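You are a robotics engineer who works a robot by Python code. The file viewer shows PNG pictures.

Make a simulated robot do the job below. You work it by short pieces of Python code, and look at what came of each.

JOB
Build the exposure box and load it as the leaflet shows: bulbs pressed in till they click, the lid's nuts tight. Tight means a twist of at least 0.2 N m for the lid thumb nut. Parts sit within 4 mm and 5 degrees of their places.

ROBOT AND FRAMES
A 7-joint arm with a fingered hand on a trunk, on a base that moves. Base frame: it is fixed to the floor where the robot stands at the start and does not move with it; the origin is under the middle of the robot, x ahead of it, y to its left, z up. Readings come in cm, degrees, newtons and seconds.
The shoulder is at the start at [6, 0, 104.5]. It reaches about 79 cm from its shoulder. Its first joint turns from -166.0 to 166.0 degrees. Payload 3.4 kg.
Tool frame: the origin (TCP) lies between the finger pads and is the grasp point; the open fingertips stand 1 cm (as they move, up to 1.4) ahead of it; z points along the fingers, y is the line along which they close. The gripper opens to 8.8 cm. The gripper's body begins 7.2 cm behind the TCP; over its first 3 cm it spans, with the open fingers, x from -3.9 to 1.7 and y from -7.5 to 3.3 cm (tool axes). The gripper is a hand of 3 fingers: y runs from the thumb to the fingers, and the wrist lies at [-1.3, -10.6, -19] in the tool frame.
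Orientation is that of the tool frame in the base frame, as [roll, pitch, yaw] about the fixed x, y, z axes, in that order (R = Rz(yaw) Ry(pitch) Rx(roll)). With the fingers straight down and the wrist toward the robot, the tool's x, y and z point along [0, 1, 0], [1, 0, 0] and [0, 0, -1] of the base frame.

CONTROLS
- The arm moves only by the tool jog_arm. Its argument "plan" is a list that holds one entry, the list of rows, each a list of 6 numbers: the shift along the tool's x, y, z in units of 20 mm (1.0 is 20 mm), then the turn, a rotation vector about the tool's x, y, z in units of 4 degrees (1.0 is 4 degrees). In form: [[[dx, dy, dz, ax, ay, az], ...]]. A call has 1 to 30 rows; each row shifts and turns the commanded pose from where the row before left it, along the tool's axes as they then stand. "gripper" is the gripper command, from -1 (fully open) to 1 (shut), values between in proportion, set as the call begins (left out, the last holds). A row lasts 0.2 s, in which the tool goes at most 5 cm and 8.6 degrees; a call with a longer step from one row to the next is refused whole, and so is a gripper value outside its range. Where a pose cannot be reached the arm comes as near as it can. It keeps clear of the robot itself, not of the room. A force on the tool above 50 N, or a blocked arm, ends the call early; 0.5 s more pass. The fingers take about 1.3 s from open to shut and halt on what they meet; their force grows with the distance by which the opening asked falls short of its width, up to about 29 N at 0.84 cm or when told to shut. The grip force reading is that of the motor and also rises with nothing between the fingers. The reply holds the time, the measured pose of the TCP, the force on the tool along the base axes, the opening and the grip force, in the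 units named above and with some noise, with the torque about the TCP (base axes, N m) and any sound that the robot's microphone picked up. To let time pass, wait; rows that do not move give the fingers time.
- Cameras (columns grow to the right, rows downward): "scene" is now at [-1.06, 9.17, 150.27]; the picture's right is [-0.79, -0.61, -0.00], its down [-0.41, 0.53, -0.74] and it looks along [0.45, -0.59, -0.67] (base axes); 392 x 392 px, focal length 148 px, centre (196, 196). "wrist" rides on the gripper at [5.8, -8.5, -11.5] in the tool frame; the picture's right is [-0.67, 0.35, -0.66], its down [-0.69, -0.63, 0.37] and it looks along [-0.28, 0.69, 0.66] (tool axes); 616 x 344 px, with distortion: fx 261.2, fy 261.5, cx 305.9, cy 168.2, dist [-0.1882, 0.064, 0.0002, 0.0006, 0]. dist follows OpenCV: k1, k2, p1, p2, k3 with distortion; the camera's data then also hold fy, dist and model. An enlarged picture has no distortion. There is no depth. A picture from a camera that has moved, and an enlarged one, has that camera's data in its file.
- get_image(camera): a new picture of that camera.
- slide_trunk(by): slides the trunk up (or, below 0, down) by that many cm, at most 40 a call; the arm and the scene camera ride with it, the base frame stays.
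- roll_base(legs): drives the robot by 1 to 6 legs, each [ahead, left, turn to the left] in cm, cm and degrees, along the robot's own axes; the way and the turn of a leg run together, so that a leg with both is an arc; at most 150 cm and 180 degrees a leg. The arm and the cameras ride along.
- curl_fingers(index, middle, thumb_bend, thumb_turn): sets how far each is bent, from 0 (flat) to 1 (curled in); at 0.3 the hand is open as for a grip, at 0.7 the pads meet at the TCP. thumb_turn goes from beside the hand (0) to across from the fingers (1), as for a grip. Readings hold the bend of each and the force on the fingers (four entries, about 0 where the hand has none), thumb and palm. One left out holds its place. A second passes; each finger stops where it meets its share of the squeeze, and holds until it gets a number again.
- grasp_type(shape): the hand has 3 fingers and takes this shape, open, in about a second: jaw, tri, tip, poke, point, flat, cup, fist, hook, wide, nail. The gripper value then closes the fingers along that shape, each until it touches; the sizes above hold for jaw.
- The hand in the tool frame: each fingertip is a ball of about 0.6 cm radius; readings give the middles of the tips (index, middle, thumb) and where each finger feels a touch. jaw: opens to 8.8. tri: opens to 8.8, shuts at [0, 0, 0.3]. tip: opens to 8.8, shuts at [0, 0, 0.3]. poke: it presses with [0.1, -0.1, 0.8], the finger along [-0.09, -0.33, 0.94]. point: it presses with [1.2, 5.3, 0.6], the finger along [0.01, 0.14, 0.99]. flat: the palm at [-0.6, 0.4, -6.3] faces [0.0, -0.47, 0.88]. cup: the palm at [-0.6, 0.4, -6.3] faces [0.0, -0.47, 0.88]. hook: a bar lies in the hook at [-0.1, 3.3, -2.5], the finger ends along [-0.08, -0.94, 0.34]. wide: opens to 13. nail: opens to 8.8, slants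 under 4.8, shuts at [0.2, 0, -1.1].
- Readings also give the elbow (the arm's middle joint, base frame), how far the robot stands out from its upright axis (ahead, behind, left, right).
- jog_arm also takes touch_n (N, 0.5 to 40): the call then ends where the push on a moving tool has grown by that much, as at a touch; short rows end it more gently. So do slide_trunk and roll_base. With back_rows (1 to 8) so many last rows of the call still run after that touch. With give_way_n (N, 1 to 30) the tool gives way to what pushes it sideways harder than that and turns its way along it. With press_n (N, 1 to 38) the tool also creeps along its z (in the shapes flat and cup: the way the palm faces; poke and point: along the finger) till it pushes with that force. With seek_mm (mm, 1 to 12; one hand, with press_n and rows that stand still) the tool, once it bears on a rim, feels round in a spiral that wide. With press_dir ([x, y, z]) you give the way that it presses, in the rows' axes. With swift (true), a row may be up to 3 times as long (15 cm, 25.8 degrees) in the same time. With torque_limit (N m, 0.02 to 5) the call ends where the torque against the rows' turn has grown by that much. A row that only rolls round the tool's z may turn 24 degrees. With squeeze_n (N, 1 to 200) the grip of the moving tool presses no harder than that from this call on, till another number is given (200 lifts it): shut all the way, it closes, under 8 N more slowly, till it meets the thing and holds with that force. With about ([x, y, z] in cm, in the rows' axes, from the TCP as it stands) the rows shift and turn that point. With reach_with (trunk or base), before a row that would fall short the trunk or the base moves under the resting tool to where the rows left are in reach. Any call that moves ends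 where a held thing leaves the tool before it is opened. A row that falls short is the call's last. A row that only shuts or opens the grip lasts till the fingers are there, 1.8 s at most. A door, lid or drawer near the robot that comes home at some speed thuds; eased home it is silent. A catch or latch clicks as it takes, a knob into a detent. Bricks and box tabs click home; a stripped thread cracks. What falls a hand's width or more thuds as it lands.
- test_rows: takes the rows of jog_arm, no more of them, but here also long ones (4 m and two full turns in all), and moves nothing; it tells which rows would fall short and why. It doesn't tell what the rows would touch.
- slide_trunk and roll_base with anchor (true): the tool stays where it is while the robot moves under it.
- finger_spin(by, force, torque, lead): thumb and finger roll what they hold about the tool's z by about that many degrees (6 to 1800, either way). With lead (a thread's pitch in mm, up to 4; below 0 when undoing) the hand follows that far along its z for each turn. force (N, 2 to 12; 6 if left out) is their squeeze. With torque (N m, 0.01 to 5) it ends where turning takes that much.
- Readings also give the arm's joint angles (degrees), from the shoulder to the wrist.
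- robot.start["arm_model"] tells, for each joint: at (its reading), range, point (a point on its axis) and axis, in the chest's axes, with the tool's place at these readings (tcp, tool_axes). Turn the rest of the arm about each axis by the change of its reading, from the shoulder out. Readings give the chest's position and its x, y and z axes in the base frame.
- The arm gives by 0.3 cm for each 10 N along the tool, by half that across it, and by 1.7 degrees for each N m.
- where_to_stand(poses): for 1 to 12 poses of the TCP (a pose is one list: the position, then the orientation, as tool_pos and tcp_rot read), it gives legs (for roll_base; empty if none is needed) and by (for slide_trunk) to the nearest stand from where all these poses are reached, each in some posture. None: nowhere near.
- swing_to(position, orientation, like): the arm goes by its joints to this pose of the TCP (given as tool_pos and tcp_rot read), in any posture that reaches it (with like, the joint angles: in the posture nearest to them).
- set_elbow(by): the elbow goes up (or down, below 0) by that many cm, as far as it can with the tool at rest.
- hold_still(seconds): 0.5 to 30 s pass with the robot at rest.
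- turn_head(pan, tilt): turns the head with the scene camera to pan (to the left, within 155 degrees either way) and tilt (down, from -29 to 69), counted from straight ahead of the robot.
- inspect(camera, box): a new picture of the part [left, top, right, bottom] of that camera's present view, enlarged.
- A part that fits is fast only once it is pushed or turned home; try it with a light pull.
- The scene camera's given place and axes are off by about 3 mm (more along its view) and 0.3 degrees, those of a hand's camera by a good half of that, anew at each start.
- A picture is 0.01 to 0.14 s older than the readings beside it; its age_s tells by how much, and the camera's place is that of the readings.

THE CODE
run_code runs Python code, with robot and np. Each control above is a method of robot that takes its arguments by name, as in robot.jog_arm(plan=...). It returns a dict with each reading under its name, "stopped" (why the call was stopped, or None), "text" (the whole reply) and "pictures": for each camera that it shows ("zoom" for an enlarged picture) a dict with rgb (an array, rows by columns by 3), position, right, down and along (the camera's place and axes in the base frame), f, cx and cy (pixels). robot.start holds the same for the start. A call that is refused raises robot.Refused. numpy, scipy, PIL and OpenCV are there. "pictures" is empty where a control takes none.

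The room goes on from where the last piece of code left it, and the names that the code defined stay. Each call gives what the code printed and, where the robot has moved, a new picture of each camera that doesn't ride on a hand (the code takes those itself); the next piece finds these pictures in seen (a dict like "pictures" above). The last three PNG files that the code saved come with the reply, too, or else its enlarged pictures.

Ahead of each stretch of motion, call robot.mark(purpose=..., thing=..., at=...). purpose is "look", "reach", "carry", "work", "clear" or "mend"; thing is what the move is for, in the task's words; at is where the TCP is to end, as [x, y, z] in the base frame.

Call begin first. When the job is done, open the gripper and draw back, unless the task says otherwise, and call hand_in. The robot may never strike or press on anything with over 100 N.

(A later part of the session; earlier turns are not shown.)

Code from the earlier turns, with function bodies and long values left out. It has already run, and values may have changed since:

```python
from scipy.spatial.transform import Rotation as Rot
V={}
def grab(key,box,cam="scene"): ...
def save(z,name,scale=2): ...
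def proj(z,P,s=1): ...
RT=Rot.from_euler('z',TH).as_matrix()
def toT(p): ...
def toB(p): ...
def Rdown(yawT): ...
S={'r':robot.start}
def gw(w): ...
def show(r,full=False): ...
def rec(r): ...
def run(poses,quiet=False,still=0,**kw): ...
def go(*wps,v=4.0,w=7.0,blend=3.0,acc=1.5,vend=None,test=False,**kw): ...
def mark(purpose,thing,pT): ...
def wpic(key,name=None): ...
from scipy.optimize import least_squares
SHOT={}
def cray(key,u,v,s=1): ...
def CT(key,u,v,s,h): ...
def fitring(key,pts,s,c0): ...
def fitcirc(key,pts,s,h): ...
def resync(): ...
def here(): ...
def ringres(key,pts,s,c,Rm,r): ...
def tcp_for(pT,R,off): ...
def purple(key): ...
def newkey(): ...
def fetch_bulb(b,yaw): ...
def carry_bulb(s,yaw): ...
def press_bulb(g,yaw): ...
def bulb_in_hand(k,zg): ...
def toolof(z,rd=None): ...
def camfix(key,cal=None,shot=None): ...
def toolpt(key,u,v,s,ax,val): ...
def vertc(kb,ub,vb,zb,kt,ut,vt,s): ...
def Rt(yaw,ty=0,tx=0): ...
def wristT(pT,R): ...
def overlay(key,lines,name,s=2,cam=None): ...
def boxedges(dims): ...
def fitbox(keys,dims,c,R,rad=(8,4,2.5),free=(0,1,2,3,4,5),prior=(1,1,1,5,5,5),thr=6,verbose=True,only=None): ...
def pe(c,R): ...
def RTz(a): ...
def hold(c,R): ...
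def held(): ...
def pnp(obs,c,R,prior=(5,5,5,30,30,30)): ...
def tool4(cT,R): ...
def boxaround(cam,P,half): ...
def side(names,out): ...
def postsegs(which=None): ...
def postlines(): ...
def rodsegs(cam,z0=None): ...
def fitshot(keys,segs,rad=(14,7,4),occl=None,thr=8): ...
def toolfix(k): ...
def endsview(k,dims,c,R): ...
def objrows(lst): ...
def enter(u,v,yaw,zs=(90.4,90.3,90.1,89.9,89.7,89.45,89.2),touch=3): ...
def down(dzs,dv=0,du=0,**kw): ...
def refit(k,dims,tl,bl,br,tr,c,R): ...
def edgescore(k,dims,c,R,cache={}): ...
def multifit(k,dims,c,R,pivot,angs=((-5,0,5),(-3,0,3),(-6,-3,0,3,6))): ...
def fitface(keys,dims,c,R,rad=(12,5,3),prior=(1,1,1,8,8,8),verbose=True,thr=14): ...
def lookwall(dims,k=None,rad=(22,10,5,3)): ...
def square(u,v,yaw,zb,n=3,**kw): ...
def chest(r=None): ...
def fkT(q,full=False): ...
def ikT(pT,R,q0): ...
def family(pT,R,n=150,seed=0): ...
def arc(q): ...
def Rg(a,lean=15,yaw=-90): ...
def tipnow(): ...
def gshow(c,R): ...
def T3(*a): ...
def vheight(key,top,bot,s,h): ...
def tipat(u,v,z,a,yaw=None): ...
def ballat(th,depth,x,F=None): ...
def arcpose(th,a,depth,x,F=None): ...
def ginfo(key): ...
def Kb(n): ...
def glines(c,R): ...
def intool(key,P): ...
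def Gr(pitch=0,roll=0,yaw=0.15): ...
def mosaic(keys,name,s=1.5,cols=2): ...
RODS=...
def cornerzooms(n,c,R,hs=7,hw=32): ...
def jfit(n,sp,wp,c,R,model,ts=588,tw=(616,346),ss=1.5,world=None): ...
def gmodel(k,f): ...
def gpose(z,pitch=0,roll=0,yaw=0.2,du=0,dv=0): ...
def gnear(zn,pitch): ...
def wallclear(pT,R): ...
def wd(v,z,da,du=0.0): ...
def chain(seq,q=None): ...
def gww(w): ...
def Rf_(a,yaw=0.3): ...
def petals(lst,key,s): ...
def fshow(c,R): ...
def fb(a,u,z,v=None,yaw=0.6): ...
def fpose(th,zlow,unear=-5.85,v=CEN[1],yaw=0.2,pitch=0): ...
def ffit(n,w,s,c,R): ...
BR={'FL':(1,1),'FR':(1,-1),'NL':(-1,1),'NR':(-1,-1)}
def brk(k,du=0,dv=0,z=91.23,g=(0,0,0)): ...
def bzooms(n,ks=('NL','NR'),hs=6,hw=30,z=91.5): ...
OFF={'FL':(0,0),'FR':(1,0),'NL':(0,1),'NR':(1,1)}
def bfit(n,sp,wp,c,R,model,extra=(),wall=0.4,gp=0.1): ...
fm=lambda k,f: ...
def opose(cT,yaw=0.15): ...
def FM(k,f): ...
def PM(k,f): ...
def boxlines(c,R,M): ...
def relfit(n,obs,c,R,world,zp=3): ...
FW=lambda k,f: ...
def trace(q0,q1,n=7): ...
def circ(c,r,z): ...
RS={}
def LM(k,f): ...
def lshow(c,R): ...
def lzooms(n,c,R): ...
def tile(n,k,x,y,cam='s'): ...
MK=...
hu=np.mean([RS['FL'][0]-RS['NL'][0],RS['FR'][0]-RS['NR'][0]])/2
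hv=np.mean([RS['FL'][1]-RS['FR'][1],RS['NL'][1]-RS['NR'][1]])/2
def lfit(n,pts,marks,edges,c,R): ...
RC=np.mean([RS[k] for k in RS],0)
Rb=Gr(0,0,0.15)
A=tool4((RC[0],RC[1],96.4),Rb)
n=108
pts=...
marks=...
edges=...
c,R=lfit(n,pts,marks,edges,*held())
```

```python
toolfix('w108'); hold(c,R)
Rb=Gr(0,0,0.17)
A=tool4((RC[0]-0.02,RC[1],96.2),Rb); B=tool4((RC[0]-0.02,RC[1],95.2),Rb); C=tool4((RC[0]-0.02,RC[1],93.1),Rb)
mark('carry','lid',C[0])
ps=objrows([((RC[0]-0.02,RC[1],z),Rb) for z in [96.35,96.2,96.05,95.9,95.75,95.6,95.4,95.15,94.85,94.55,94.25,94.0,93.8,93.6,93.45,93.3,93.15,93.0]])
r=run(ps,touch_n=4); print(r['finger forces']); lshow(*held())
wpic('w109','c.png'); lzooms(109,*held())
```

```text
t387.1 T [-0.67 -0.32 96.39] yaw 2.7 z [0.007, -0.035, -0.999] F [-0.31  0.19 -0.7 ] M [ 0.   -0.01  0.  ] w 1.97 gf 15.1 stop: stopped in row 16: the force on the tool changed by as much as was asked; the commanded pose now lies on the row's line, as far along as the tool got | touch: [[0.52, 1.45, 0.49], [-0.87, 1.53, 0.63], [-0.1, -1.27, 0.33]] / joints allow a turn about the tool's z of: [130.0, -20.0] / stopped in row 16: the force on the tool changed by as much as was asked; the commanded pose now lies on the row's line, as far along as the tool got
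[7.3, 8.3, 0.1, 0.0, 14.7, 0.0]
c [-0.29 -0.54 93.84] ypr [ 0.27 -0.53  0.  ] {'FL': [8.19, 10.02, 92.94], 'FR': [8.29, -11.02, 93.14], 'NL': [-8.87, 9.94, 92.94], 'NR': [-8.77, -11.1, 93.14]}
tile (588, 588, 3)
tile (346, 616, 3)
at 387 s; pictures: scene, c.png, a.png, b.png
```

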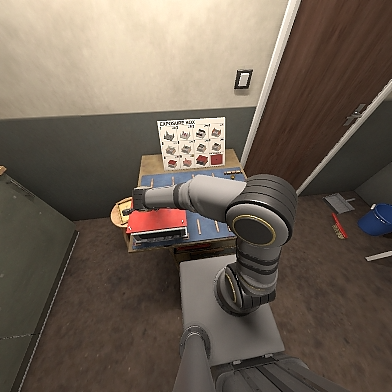

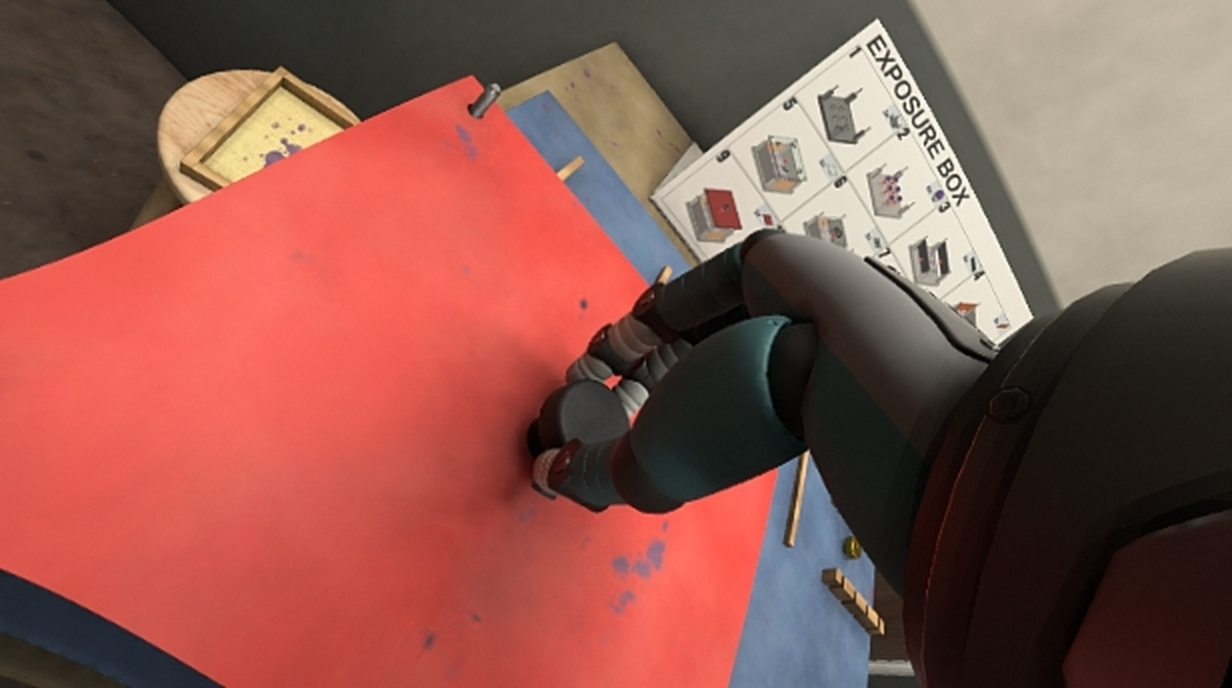

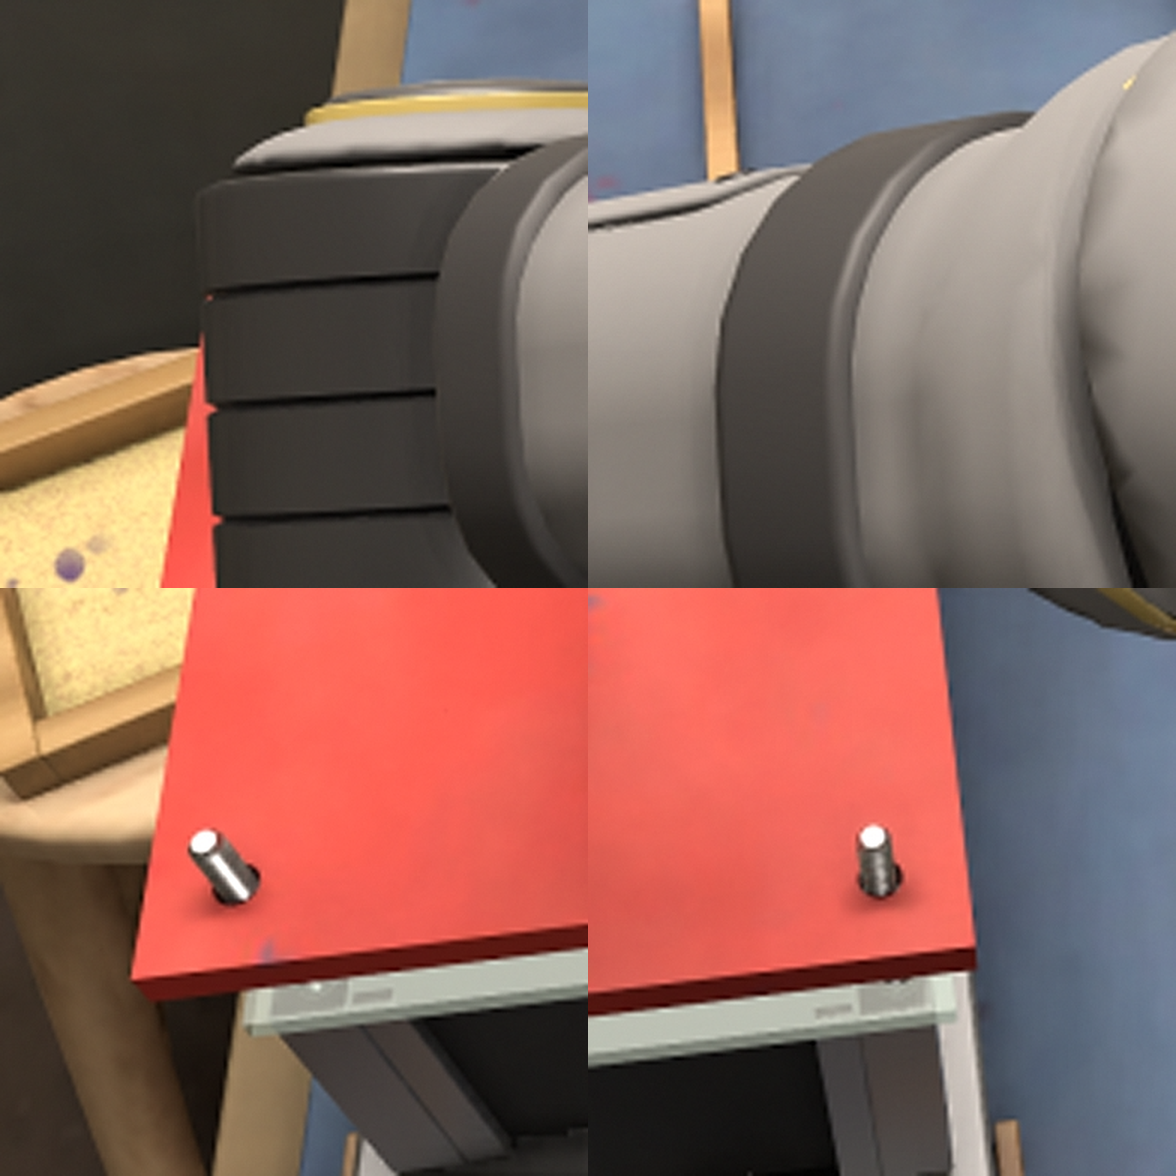

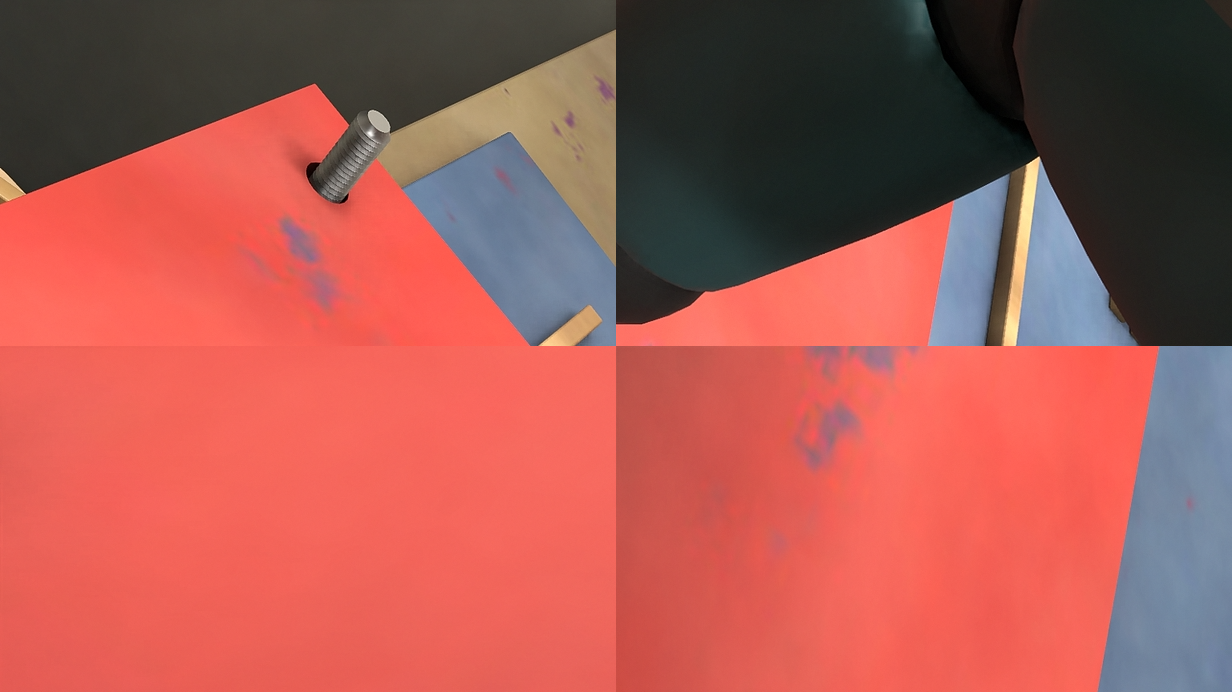

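```python
n=109
pts=[(tile(n,'NL',236,884),'NL','h'),(tile(n,'NL',131,980),'NL','o'),(tile(n,'NL',149,1002),'NL','b'),(tile(n,'NR',880,879),'NR','h'),(tile(n,'NR',975,948),'NR','o'),(tile(n,'NR',977,970),'NR','b'),
(tile(n,'FL',327,183,'w'),'FL','h'),(tile(n,'FL',315,83,'w'),'FL','o')]
marks=[(tile(n,'NL',203,842),toB(RS['NL'])),(tile(n,'NR',874,838),toB(RS['NR'])),(tile(n,'FL',378,121,'w'),toB(RS['FL'])),(tile(n,'NL',372,997),MK['NL2']),(tile(n,'NR',833,1011),MK['NR2'])]
edges=[(tile(n,'FR',953,204,'w'),'FR','NR'),(tile(n,'NR',1159,346,'w'),'FR','NR'),(tile(n,'NR',1098,692,'w'),'FR','NR'),(tile(n,'FL',531,345,'w'),'FL','FR'),(tile(n,'FL',0,203,'w'),'FL','NL'),(tile(n,'NR',937,590),'FR','NR'),(tile(n,'NL',193,590),'FL','NL'),(tile(n,'FL',161,586),'FL','NL')]
c,R=lfit(n,pts,marks,edges,*held())
```

```text
res [1.0, 0.9, 0.7, 0.3, 0.5, 0.3, 0.5, 0.1, 1.1, 1.5, 0.0, 1.7, 2.0, 0.3, 0.1, 0.4, 0.6, 0.1, 0.1, 0.6, 0.2] shots [-0.03  0.01  0.05  0.01  0.02 -0.03 -0.14  0.04  0.03 -0.03  0.    0.13  0.    0.05]
centre [-0.58 -0.54 93.76] ypr [ 0.28 -0.08  0.  ]
FL hole bottom - rod top [-0.05  0.01 -2.35]
FR hole bottom - rod top [-0.    0.   -2.32]
NL hole bottom - rod top [-0.03 -0.03 -2.35]
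NR hole bottom - rod top [-0.03 -0.02 -2.32]
at 387 s; pictures: none, as the robot has not moved
```

```python
def zalong(key,u,v,s,PT_):
    o,d=cray(key,u,v,s); o=toT(o); d=RT.T@d; t=((np.array(PT_[:2])-o[:2])@d[:2])/(d[:2]@d[:2]); return (o+t*d).round(2)
top=CT('w96_FR',920-616,159,1,92.52); print(top.round(2),zalong('w96_FR',830-616,158,1,top))
top=CT('s92_f',888,392,3,83.55); print(top.round(2),zalong('s92_f',878,449,3,top))
top=CT('s92_f',248,458,3,83.55); print(top.round(2),zalong('s92_f',258,513,3,top))
top=CT('s92_f',236,897,3,83.55); print('frame outside',top.round(2),zalong('s92_f',241,951,3,top))
top=CT('s98_f',339,829,3,82.77); print('pad',top.round(2),zalong('s98_f',327,886,3,top))
top=CT('w101',689,655,2,94.9); print('pad',top.round(2),zalong('w101',640,655,2,top))
```

```text
[ 3.78 -6.93 92.52] [ 3.76 -6.95 90.65]
[ 12.11 -29.21  83.55] [ 12.11 -29.19  81.76]
[ 12.06 -16.82  83.55] [ 12.05 -16.98  81.81]
frame outside [  2.38 -15.53  83.55] [  2.37 -15.58  81.73]
pad [  3.75 -35.49  82.77] [  3.7  -35.58  80.92]
pad [-4.39 -6.54 94.9 ] [-4.47 -6.58 92.82]
at 387 s; pictures: none, as the robot has not moved
```

```python
mark('clear','lid',here()+np.array([2,-3,4]))
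r=rec(robot.grasp_type(shape='tip')); show(r,True)
wpic('w110','a.png')
N4=np.array([25.83,-44.9,82.24])
for yw in (-20,-40):
    chain([((1.5,-3,100),0),((14,-25,98),yw/2),((25.0,-43,90),yw),((25.83,-44.9,82.3),yw)])
```

```text
time: 388.0
tool_pos: [56.37, -7.51, 96.04]
tcp_rot: [179.3, 1.8, 68.2]
contact_force: [12.9, -6.4, -5.7]
ft_torque: [0.07, -0.35, 0.24]
grip_width: 8.19
gripper_force: 0.2
shape: tip
bend: [0.3, 0.74, 0.35, 0.98]
finger forces: [15.3, 29.8, 0.0, 0.0, 3.2, 0.0]
fingertips: [[0.13, 4.87, 0.2], [-0.85, 0.92, -1.27], [0.01, -4.96, 0.23]]
touch: [[0.22, 5.06, 0.53], [-0.6, 0.5, -0.87], [-0.16, -4.89, 0.59]]
joint angles: [-6.0, 10.1, 44.3, 117.7, -56.6, 42.3, 84.9]
elbow: [22.38, -17.65, 129.88]
trunk travel left (down, up): [-52.0, 7.0]
robot x, y, heading: [9.31, -15.2, -24.2]
stands out: [45.6, 26.7, 34.2, 28.1]
chest position: [9.22, -15.37, 104.64]
chest axes: [[0.9137, -0.4064, -0.0014], [0.4064, 0.9137, -0.001], [0.0017, 0.0004, 1.0]]
head pan, tilt: [-8.0, 52.0]
[  1.5  -3.  100. ] [  0.   3.  44. 116. -43.  41.  71.] e 0.01 wrist [ -9.1  -4.3 119. ] elbow [-30. -25. 131.]
[ 14. -25.  98.] [ 22.  13.  28. 108. -33.  27.  39.] e 0.00 wrist [  3.3 -24.4 117. ] elbow [-25. -29. 129.]
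[ 25. -43.  90.] [ 30.  48.  22.  72. -35.  29.  27.] e 0.00 wrist [ 14.6 -40.6 109. ] elbow [-14. -36. 120.]
[ 25.8 -44.9  82.3] [ 29.  59.  19.  66. -38.  22.  27.] e 0.01 wrist [ 15.4 -42.5 101.3] elbow [-12. -37. 115.]
[  1.5  -3.  100. ] [  0.   3.  44. 116. -43.  41.  71.] e 0.01 wrist [ -9.1  -4.3 119. ] elbow [-30. -25. 131.]
[ 14. -25.  98.] [ 18.  14.  27. 107. -43.  33.  58.] e 0.00 wrist [  3.6 -22.6 117. ] elbow [-25. -28. 129.]
[ 25. -43.  90.] [ 22.  48.  16.  69. -48.  38.  58.] e 0.00 wrist [ 16.  -37.2 109. ] elbow [-13. -34. 119.]
[ 25.8 -44.9  82.3] [ 21.  59.  13.  64. -51.  31.  62.] e 0.01 wrist [ 16.9 -39.1 101.3] elbow [-11. -35. 115.]
at 388 s; pictures: scene, a.png
```

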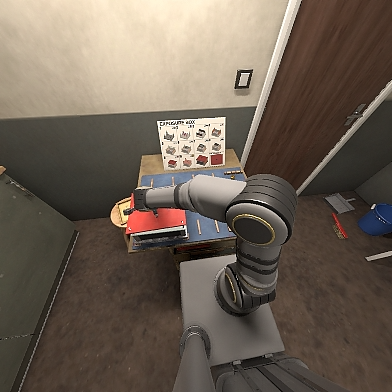

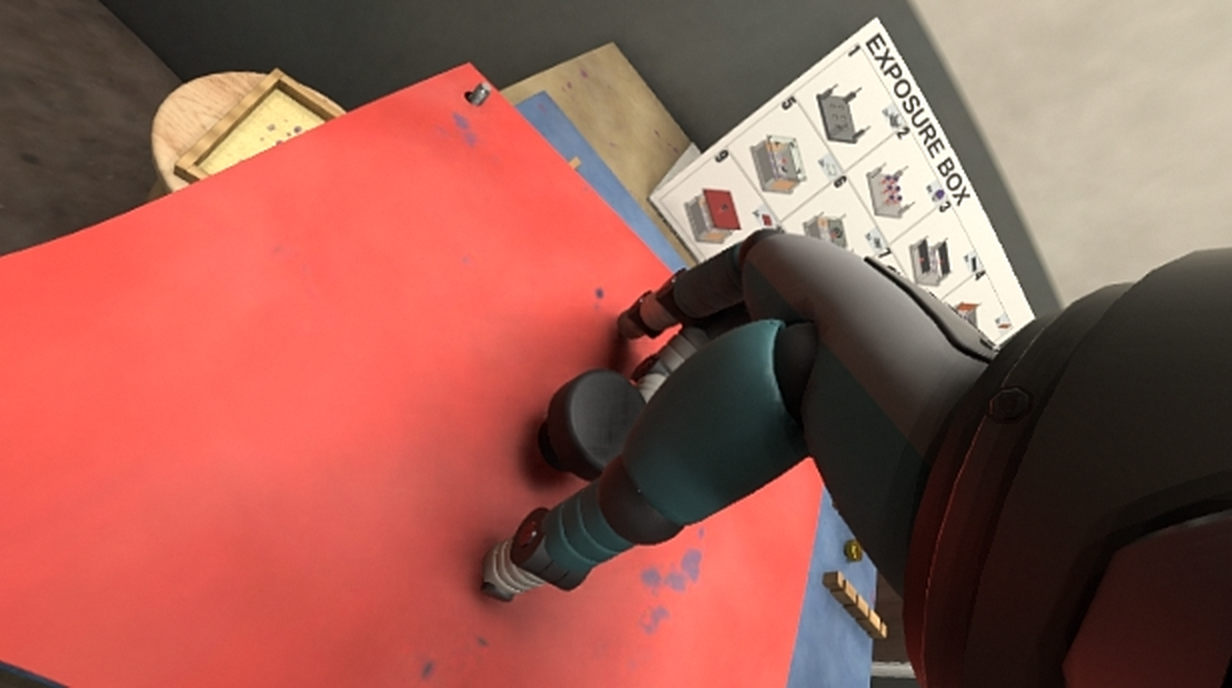

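```python
z=grab('s110_l',boxaround('scene',toB((RC[0],RC[1],95)),36)); save(z,'a.png',3)
z=grab('w110_k',[250,160,350,250],'wrist'); save(z,'b.png',2)
z=grab('w110_FL',[200,20,290,70],'wrist'); save(z,'c.png',2)
print(toT(S['r']['tool_pos']),here())
```

```text
[-0.15 -0.46 96.04] [-0.67 -0.32 96.39]
at 391 s; pictures: a.png, b.png, c.png
```

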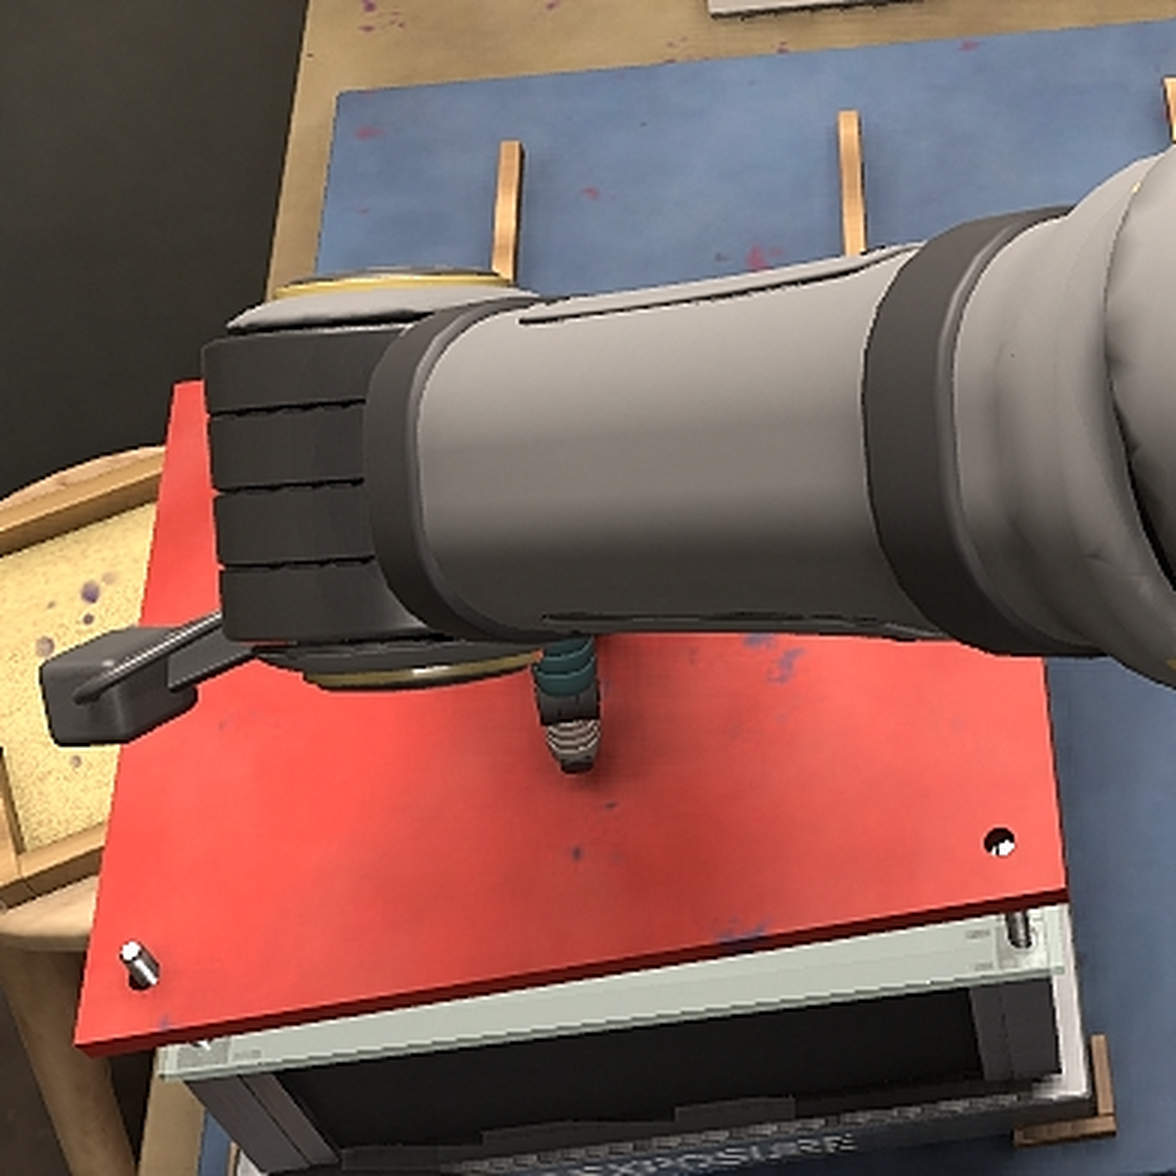

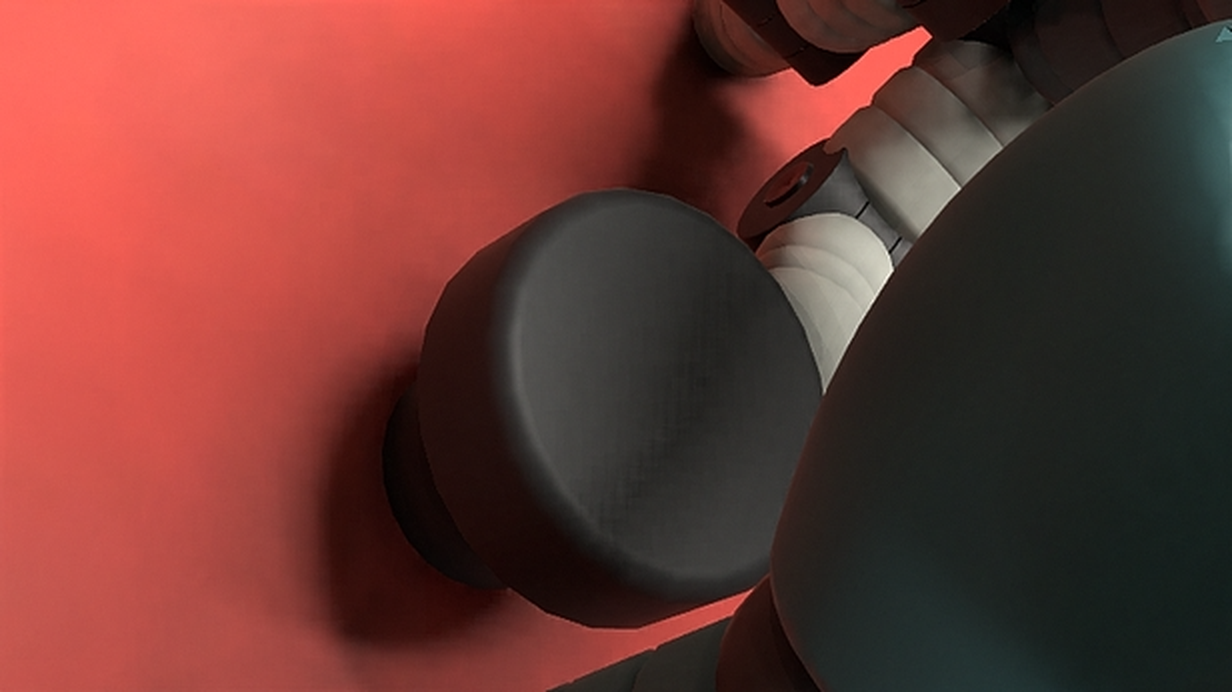

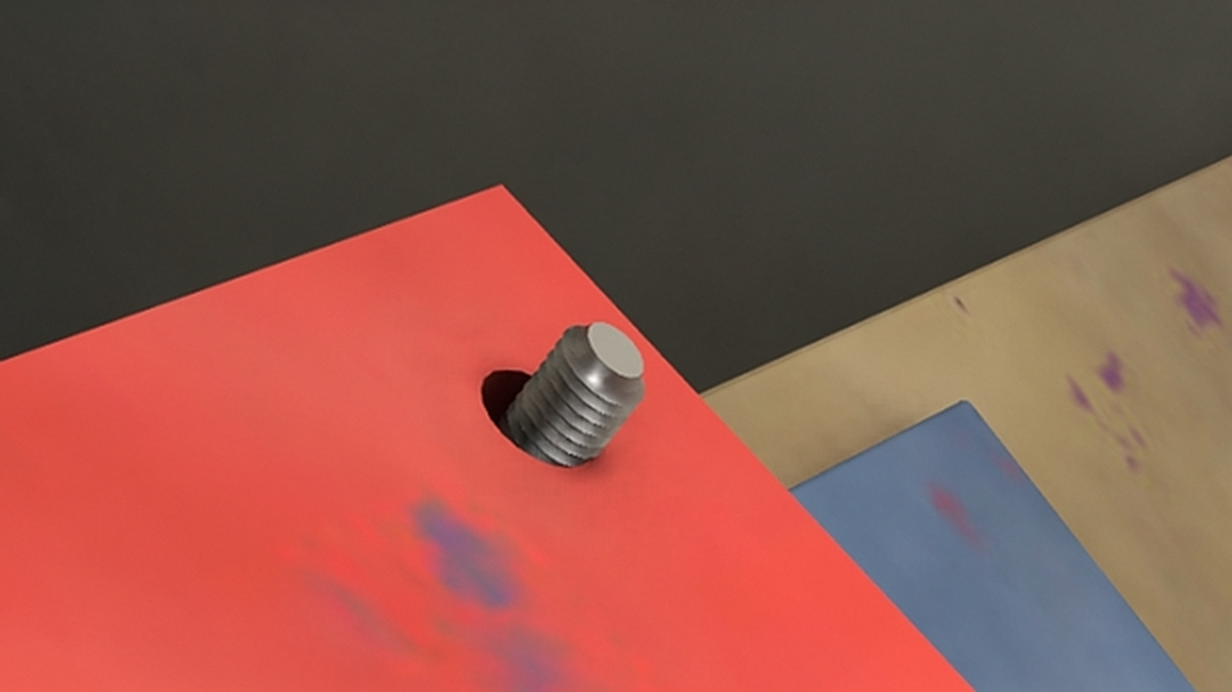

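```python
mark('mend','lid',here())
r=rec(robot.curl_fingers(middle=0.42)); show(r); print(r['bend'],r['finger forces'],r['fingertips'])
wpic('w111','a.png'); z=grab('s111_l',boxaround('scene',toB((RC[0],RC[1],95)),36)); save(z,'b.png',3)
```

```text
t392.9 T [-0.85 -0.45 96.24] yaw 2.8 z [0.01, -0.029, -1.0] F [-0.41 -0.07 -0.5 ] M [ 0.03 -0.02  0.06] w 7.9 gf 0.0 stop: None | mean force: [3.07, -1.83, -0.3]
[0.29, 0.45, 0.38, 0.97] [0.0, 0.0, 0.0, 0.0, 0.1, 0.0] [[0.02, 5.05, 0.08], [-1.02, 3.47, 0.21], [0.31, -4.43, 0.11]]
at 393 s; pictures: scene, a.png, b.png
```

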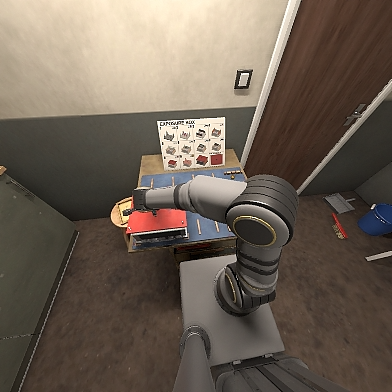

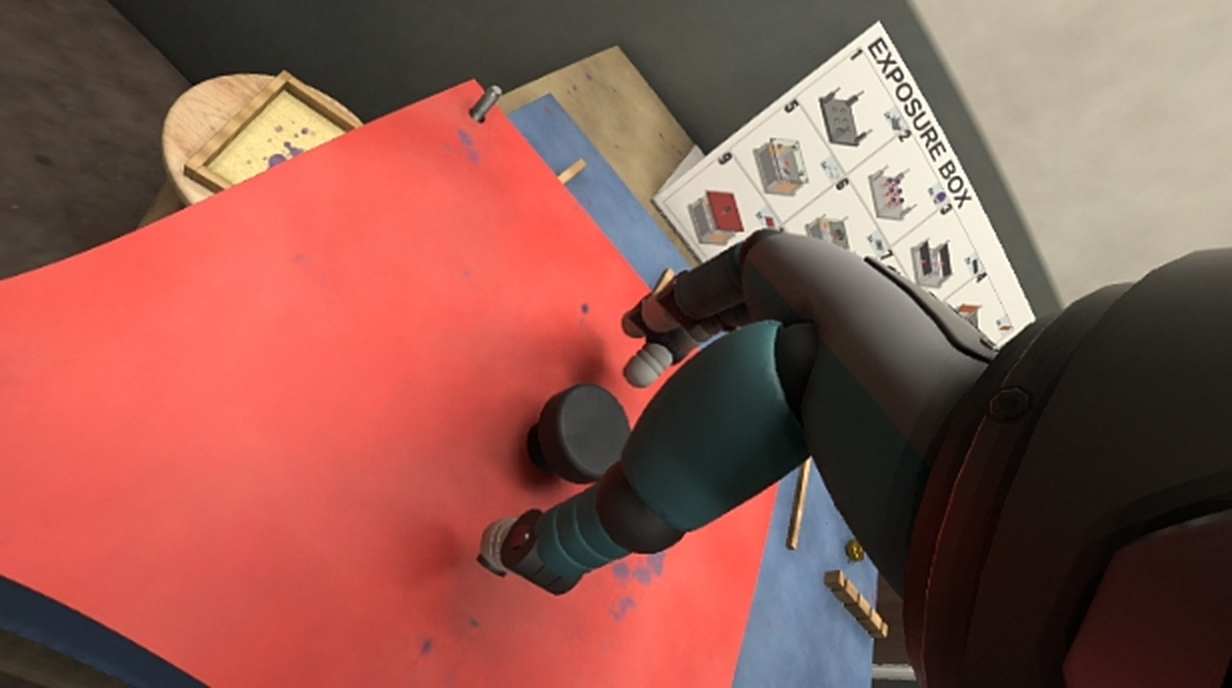

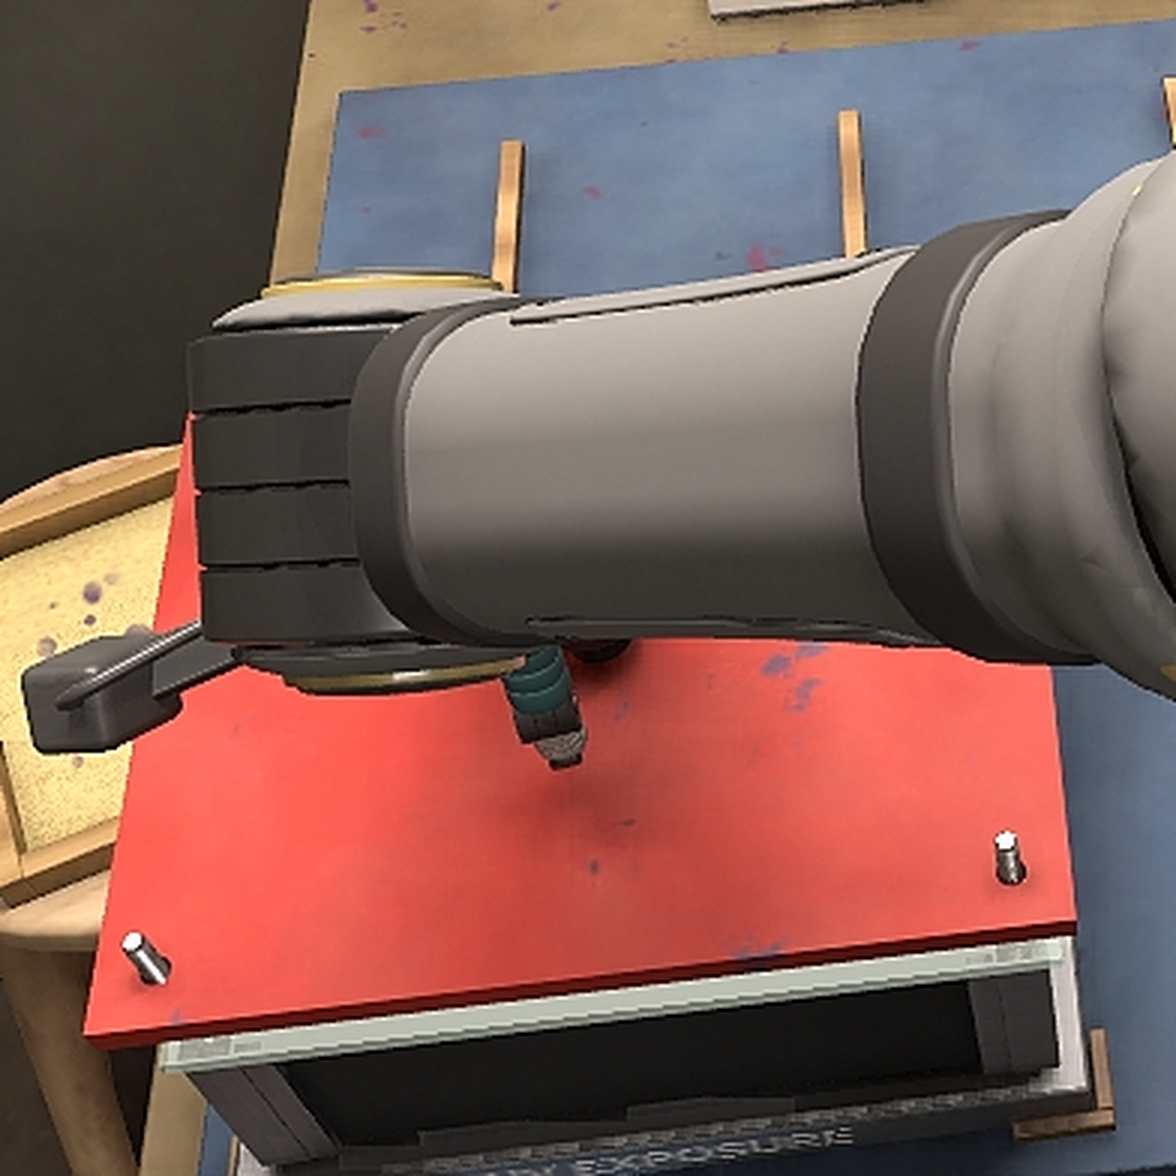

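```python
resync(); p=here(); mark('clear','lid',(1.5,-4,100))
r=go((p+np.array([0,0,3.2]),S['R']),((1.8,-4.5,100),Rdown(-1)),v=2.5,blend=1.5,vend=2.5)
mark('reach','thumb nut',(25.83,-44.9,82.3))
r=go(((14,-25,98),-14),((25.0,-43.5,90),-28),((25.83,-44.9,85.3),-28),v=3.8,w=6,blend=3.0,gripper=gw(4.0),squeeze_n=8,still=2); print(r['shape'],r['fingertips'],r['joint angles'])
wpic('w112','a.png'); z=grab('w112_n',boxaround('wrist',toB((25.83,-44.9,82)),32),'wrist'); save(z,'b.png',2)
z=grab('s112_l',boxaround('scene',toB((RC[0],RC[1],93)),36)); save(z,'c.png',3)
```

```text
t394.6 T [ 1.82 -4.45 99.99] yaw -1.0 z [-0.003, 0.0, -1.0] F [ 0.11 -0.72 -0.1 ] M [-0.   -0.01  0.01] w 7.9 gf 0.1 stop: None | joints allow a turn about the tool's z of: [110.0, -20.0]
t398.6 T [ 25.89 -44.9   85.15] yaw -27.8 z [-0.001, -0.002, -1.0] F [ 0.45 -0.02  0.2 ] M [-0.    0.03  0.03] w 3.99 gf 0.1 stop: None | mean force: [0.01, -0.53, -0.04] / joints allow a turn about the tool's z of: [50.0, -60.0]
tip [[-0.03, 2.59, 0.38], [-0.88, -0.32, -4.0], [-0.06, -2.61, 0.18]] [25.4, 56.1, 16.3, 65.0, -41.3, 28.1, 39.2]
at 399 s; pictures: scene, a.png, b.png, c.png
```

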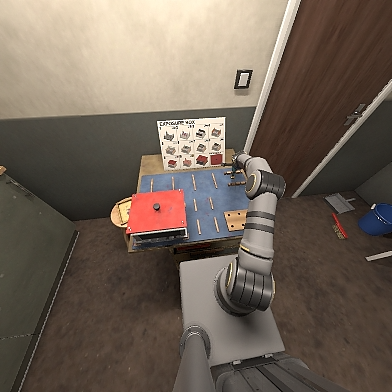

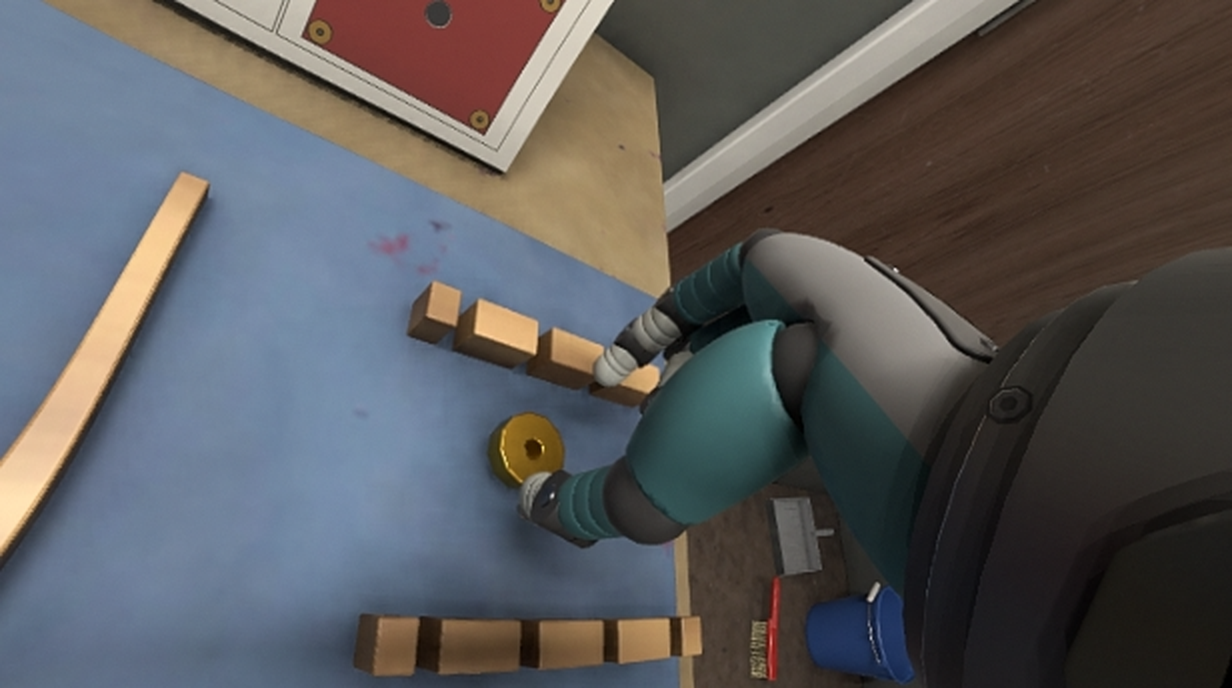

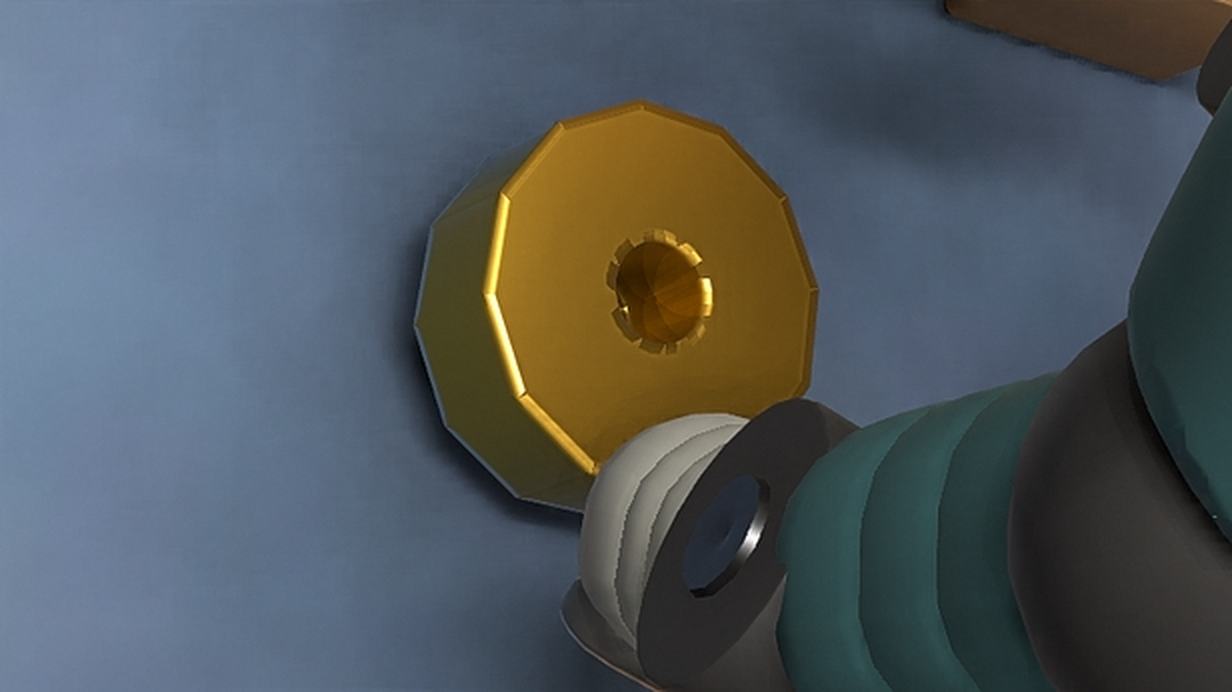

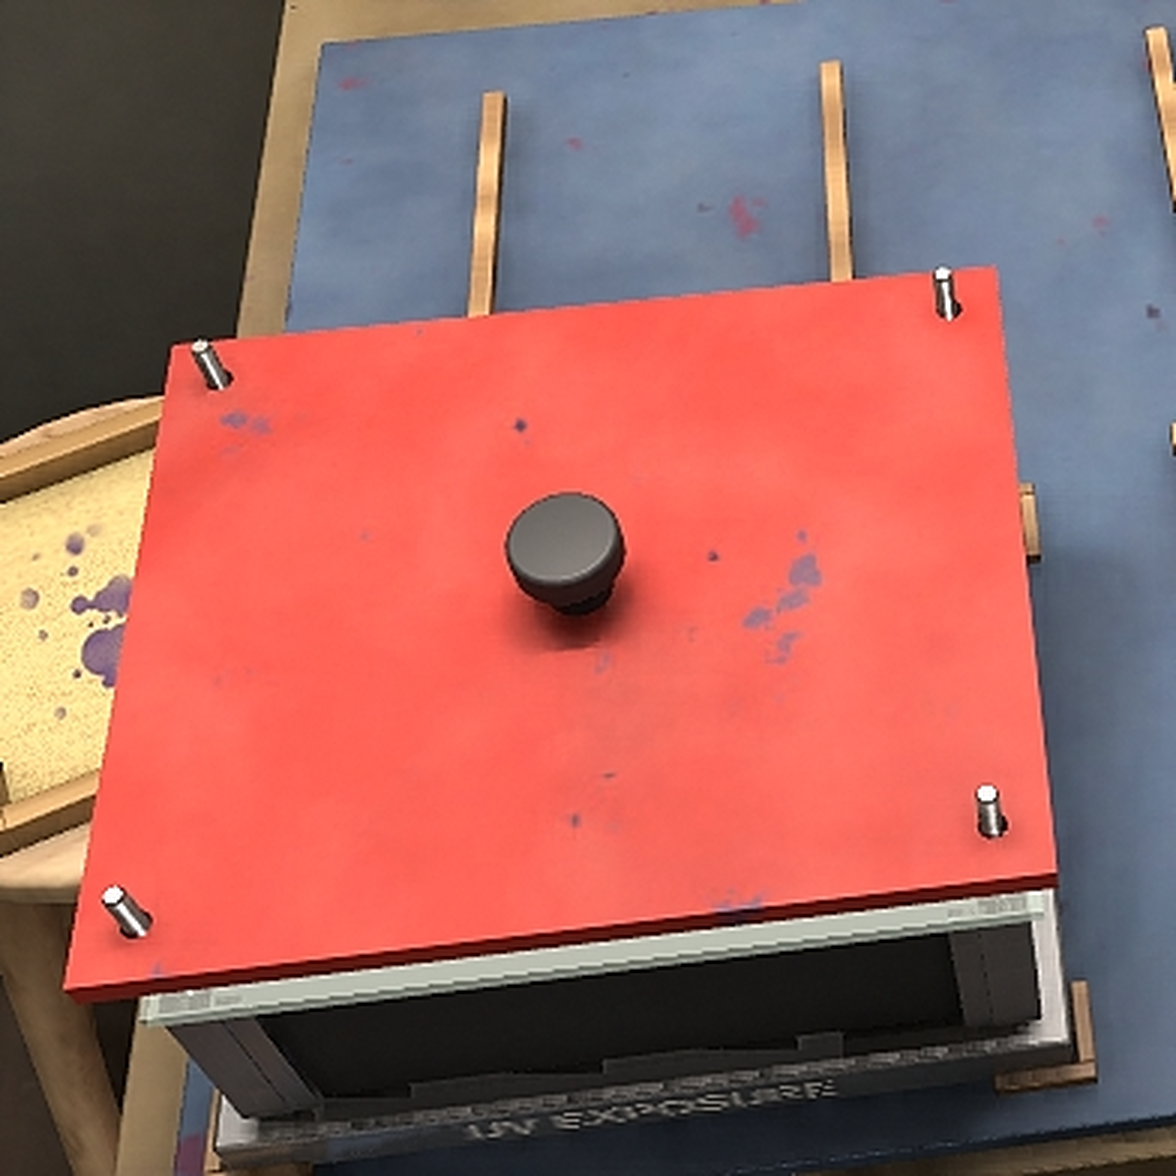

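```python
vs=[(643,99),(726,125),(790,196),(819,290),(812,392),(557,122),(499,193),(486,294),(521,398),(594,475)]
P=np.array([CT('w112_n',u,v,2,82.2) for u,v in vs]); 
def cfit(P):
    A=np.c_[2*P[:,:2],np.ones(len(P))]; x=np.linalg.lstsq(A,(P[:,:2]**2).sum(1),rcond=None)[0]; return x[:2],np.sqrt(x[2]+x[:2]@x[:2])
c_,r_=cfit(P); print(c_.round(2),r_.round(3),[round(np.degrees(np.arctan2(*(p[:2]-c_)[::-1]))%30,1) for p in P], CT('w112_n',660,292,2,82.24).round(2))
print(zalong('w112_n',415,325,2,CT('w112_n',486,294,2,82.2)),zalong('w112_n',445,427,2,CT('w112_n',521,398,2,82.2)))
print(toT(toolof(V['w112'])[0]))
ks=[]
for k in RODS:
    grab(f's112_{k}',boxaround('scene',toB(RS[k]-np.array([0,0,1])),5)); ks.append(f's112_{k}')
mosaic(ks,'a.png',1.5)
z=grab('s112_n',boxaround('scene',toB((25.83,-44.9,82)),10)); save(z,'b.png',2)
```

```text
[ 25.74 -44.9 ] 1.3 [np.float64(11.4), np.float64(11.3), np.float64(11.1), np.float64(11.1), np.float64(9.8), np.float64(13.1), np.float64(12.7), np.float64(11.6), np.float64(11.8), np.float64(12.3)] [ 25.72 -44.86  82.24]
[ 25.48 -43.63  81.3 ] [ 24.88 -43.94  81.26]
[ 25.9  -44.92  85.13]
tile (588, 588, 3)
at 399 s; pictures: a.png, b.png
```

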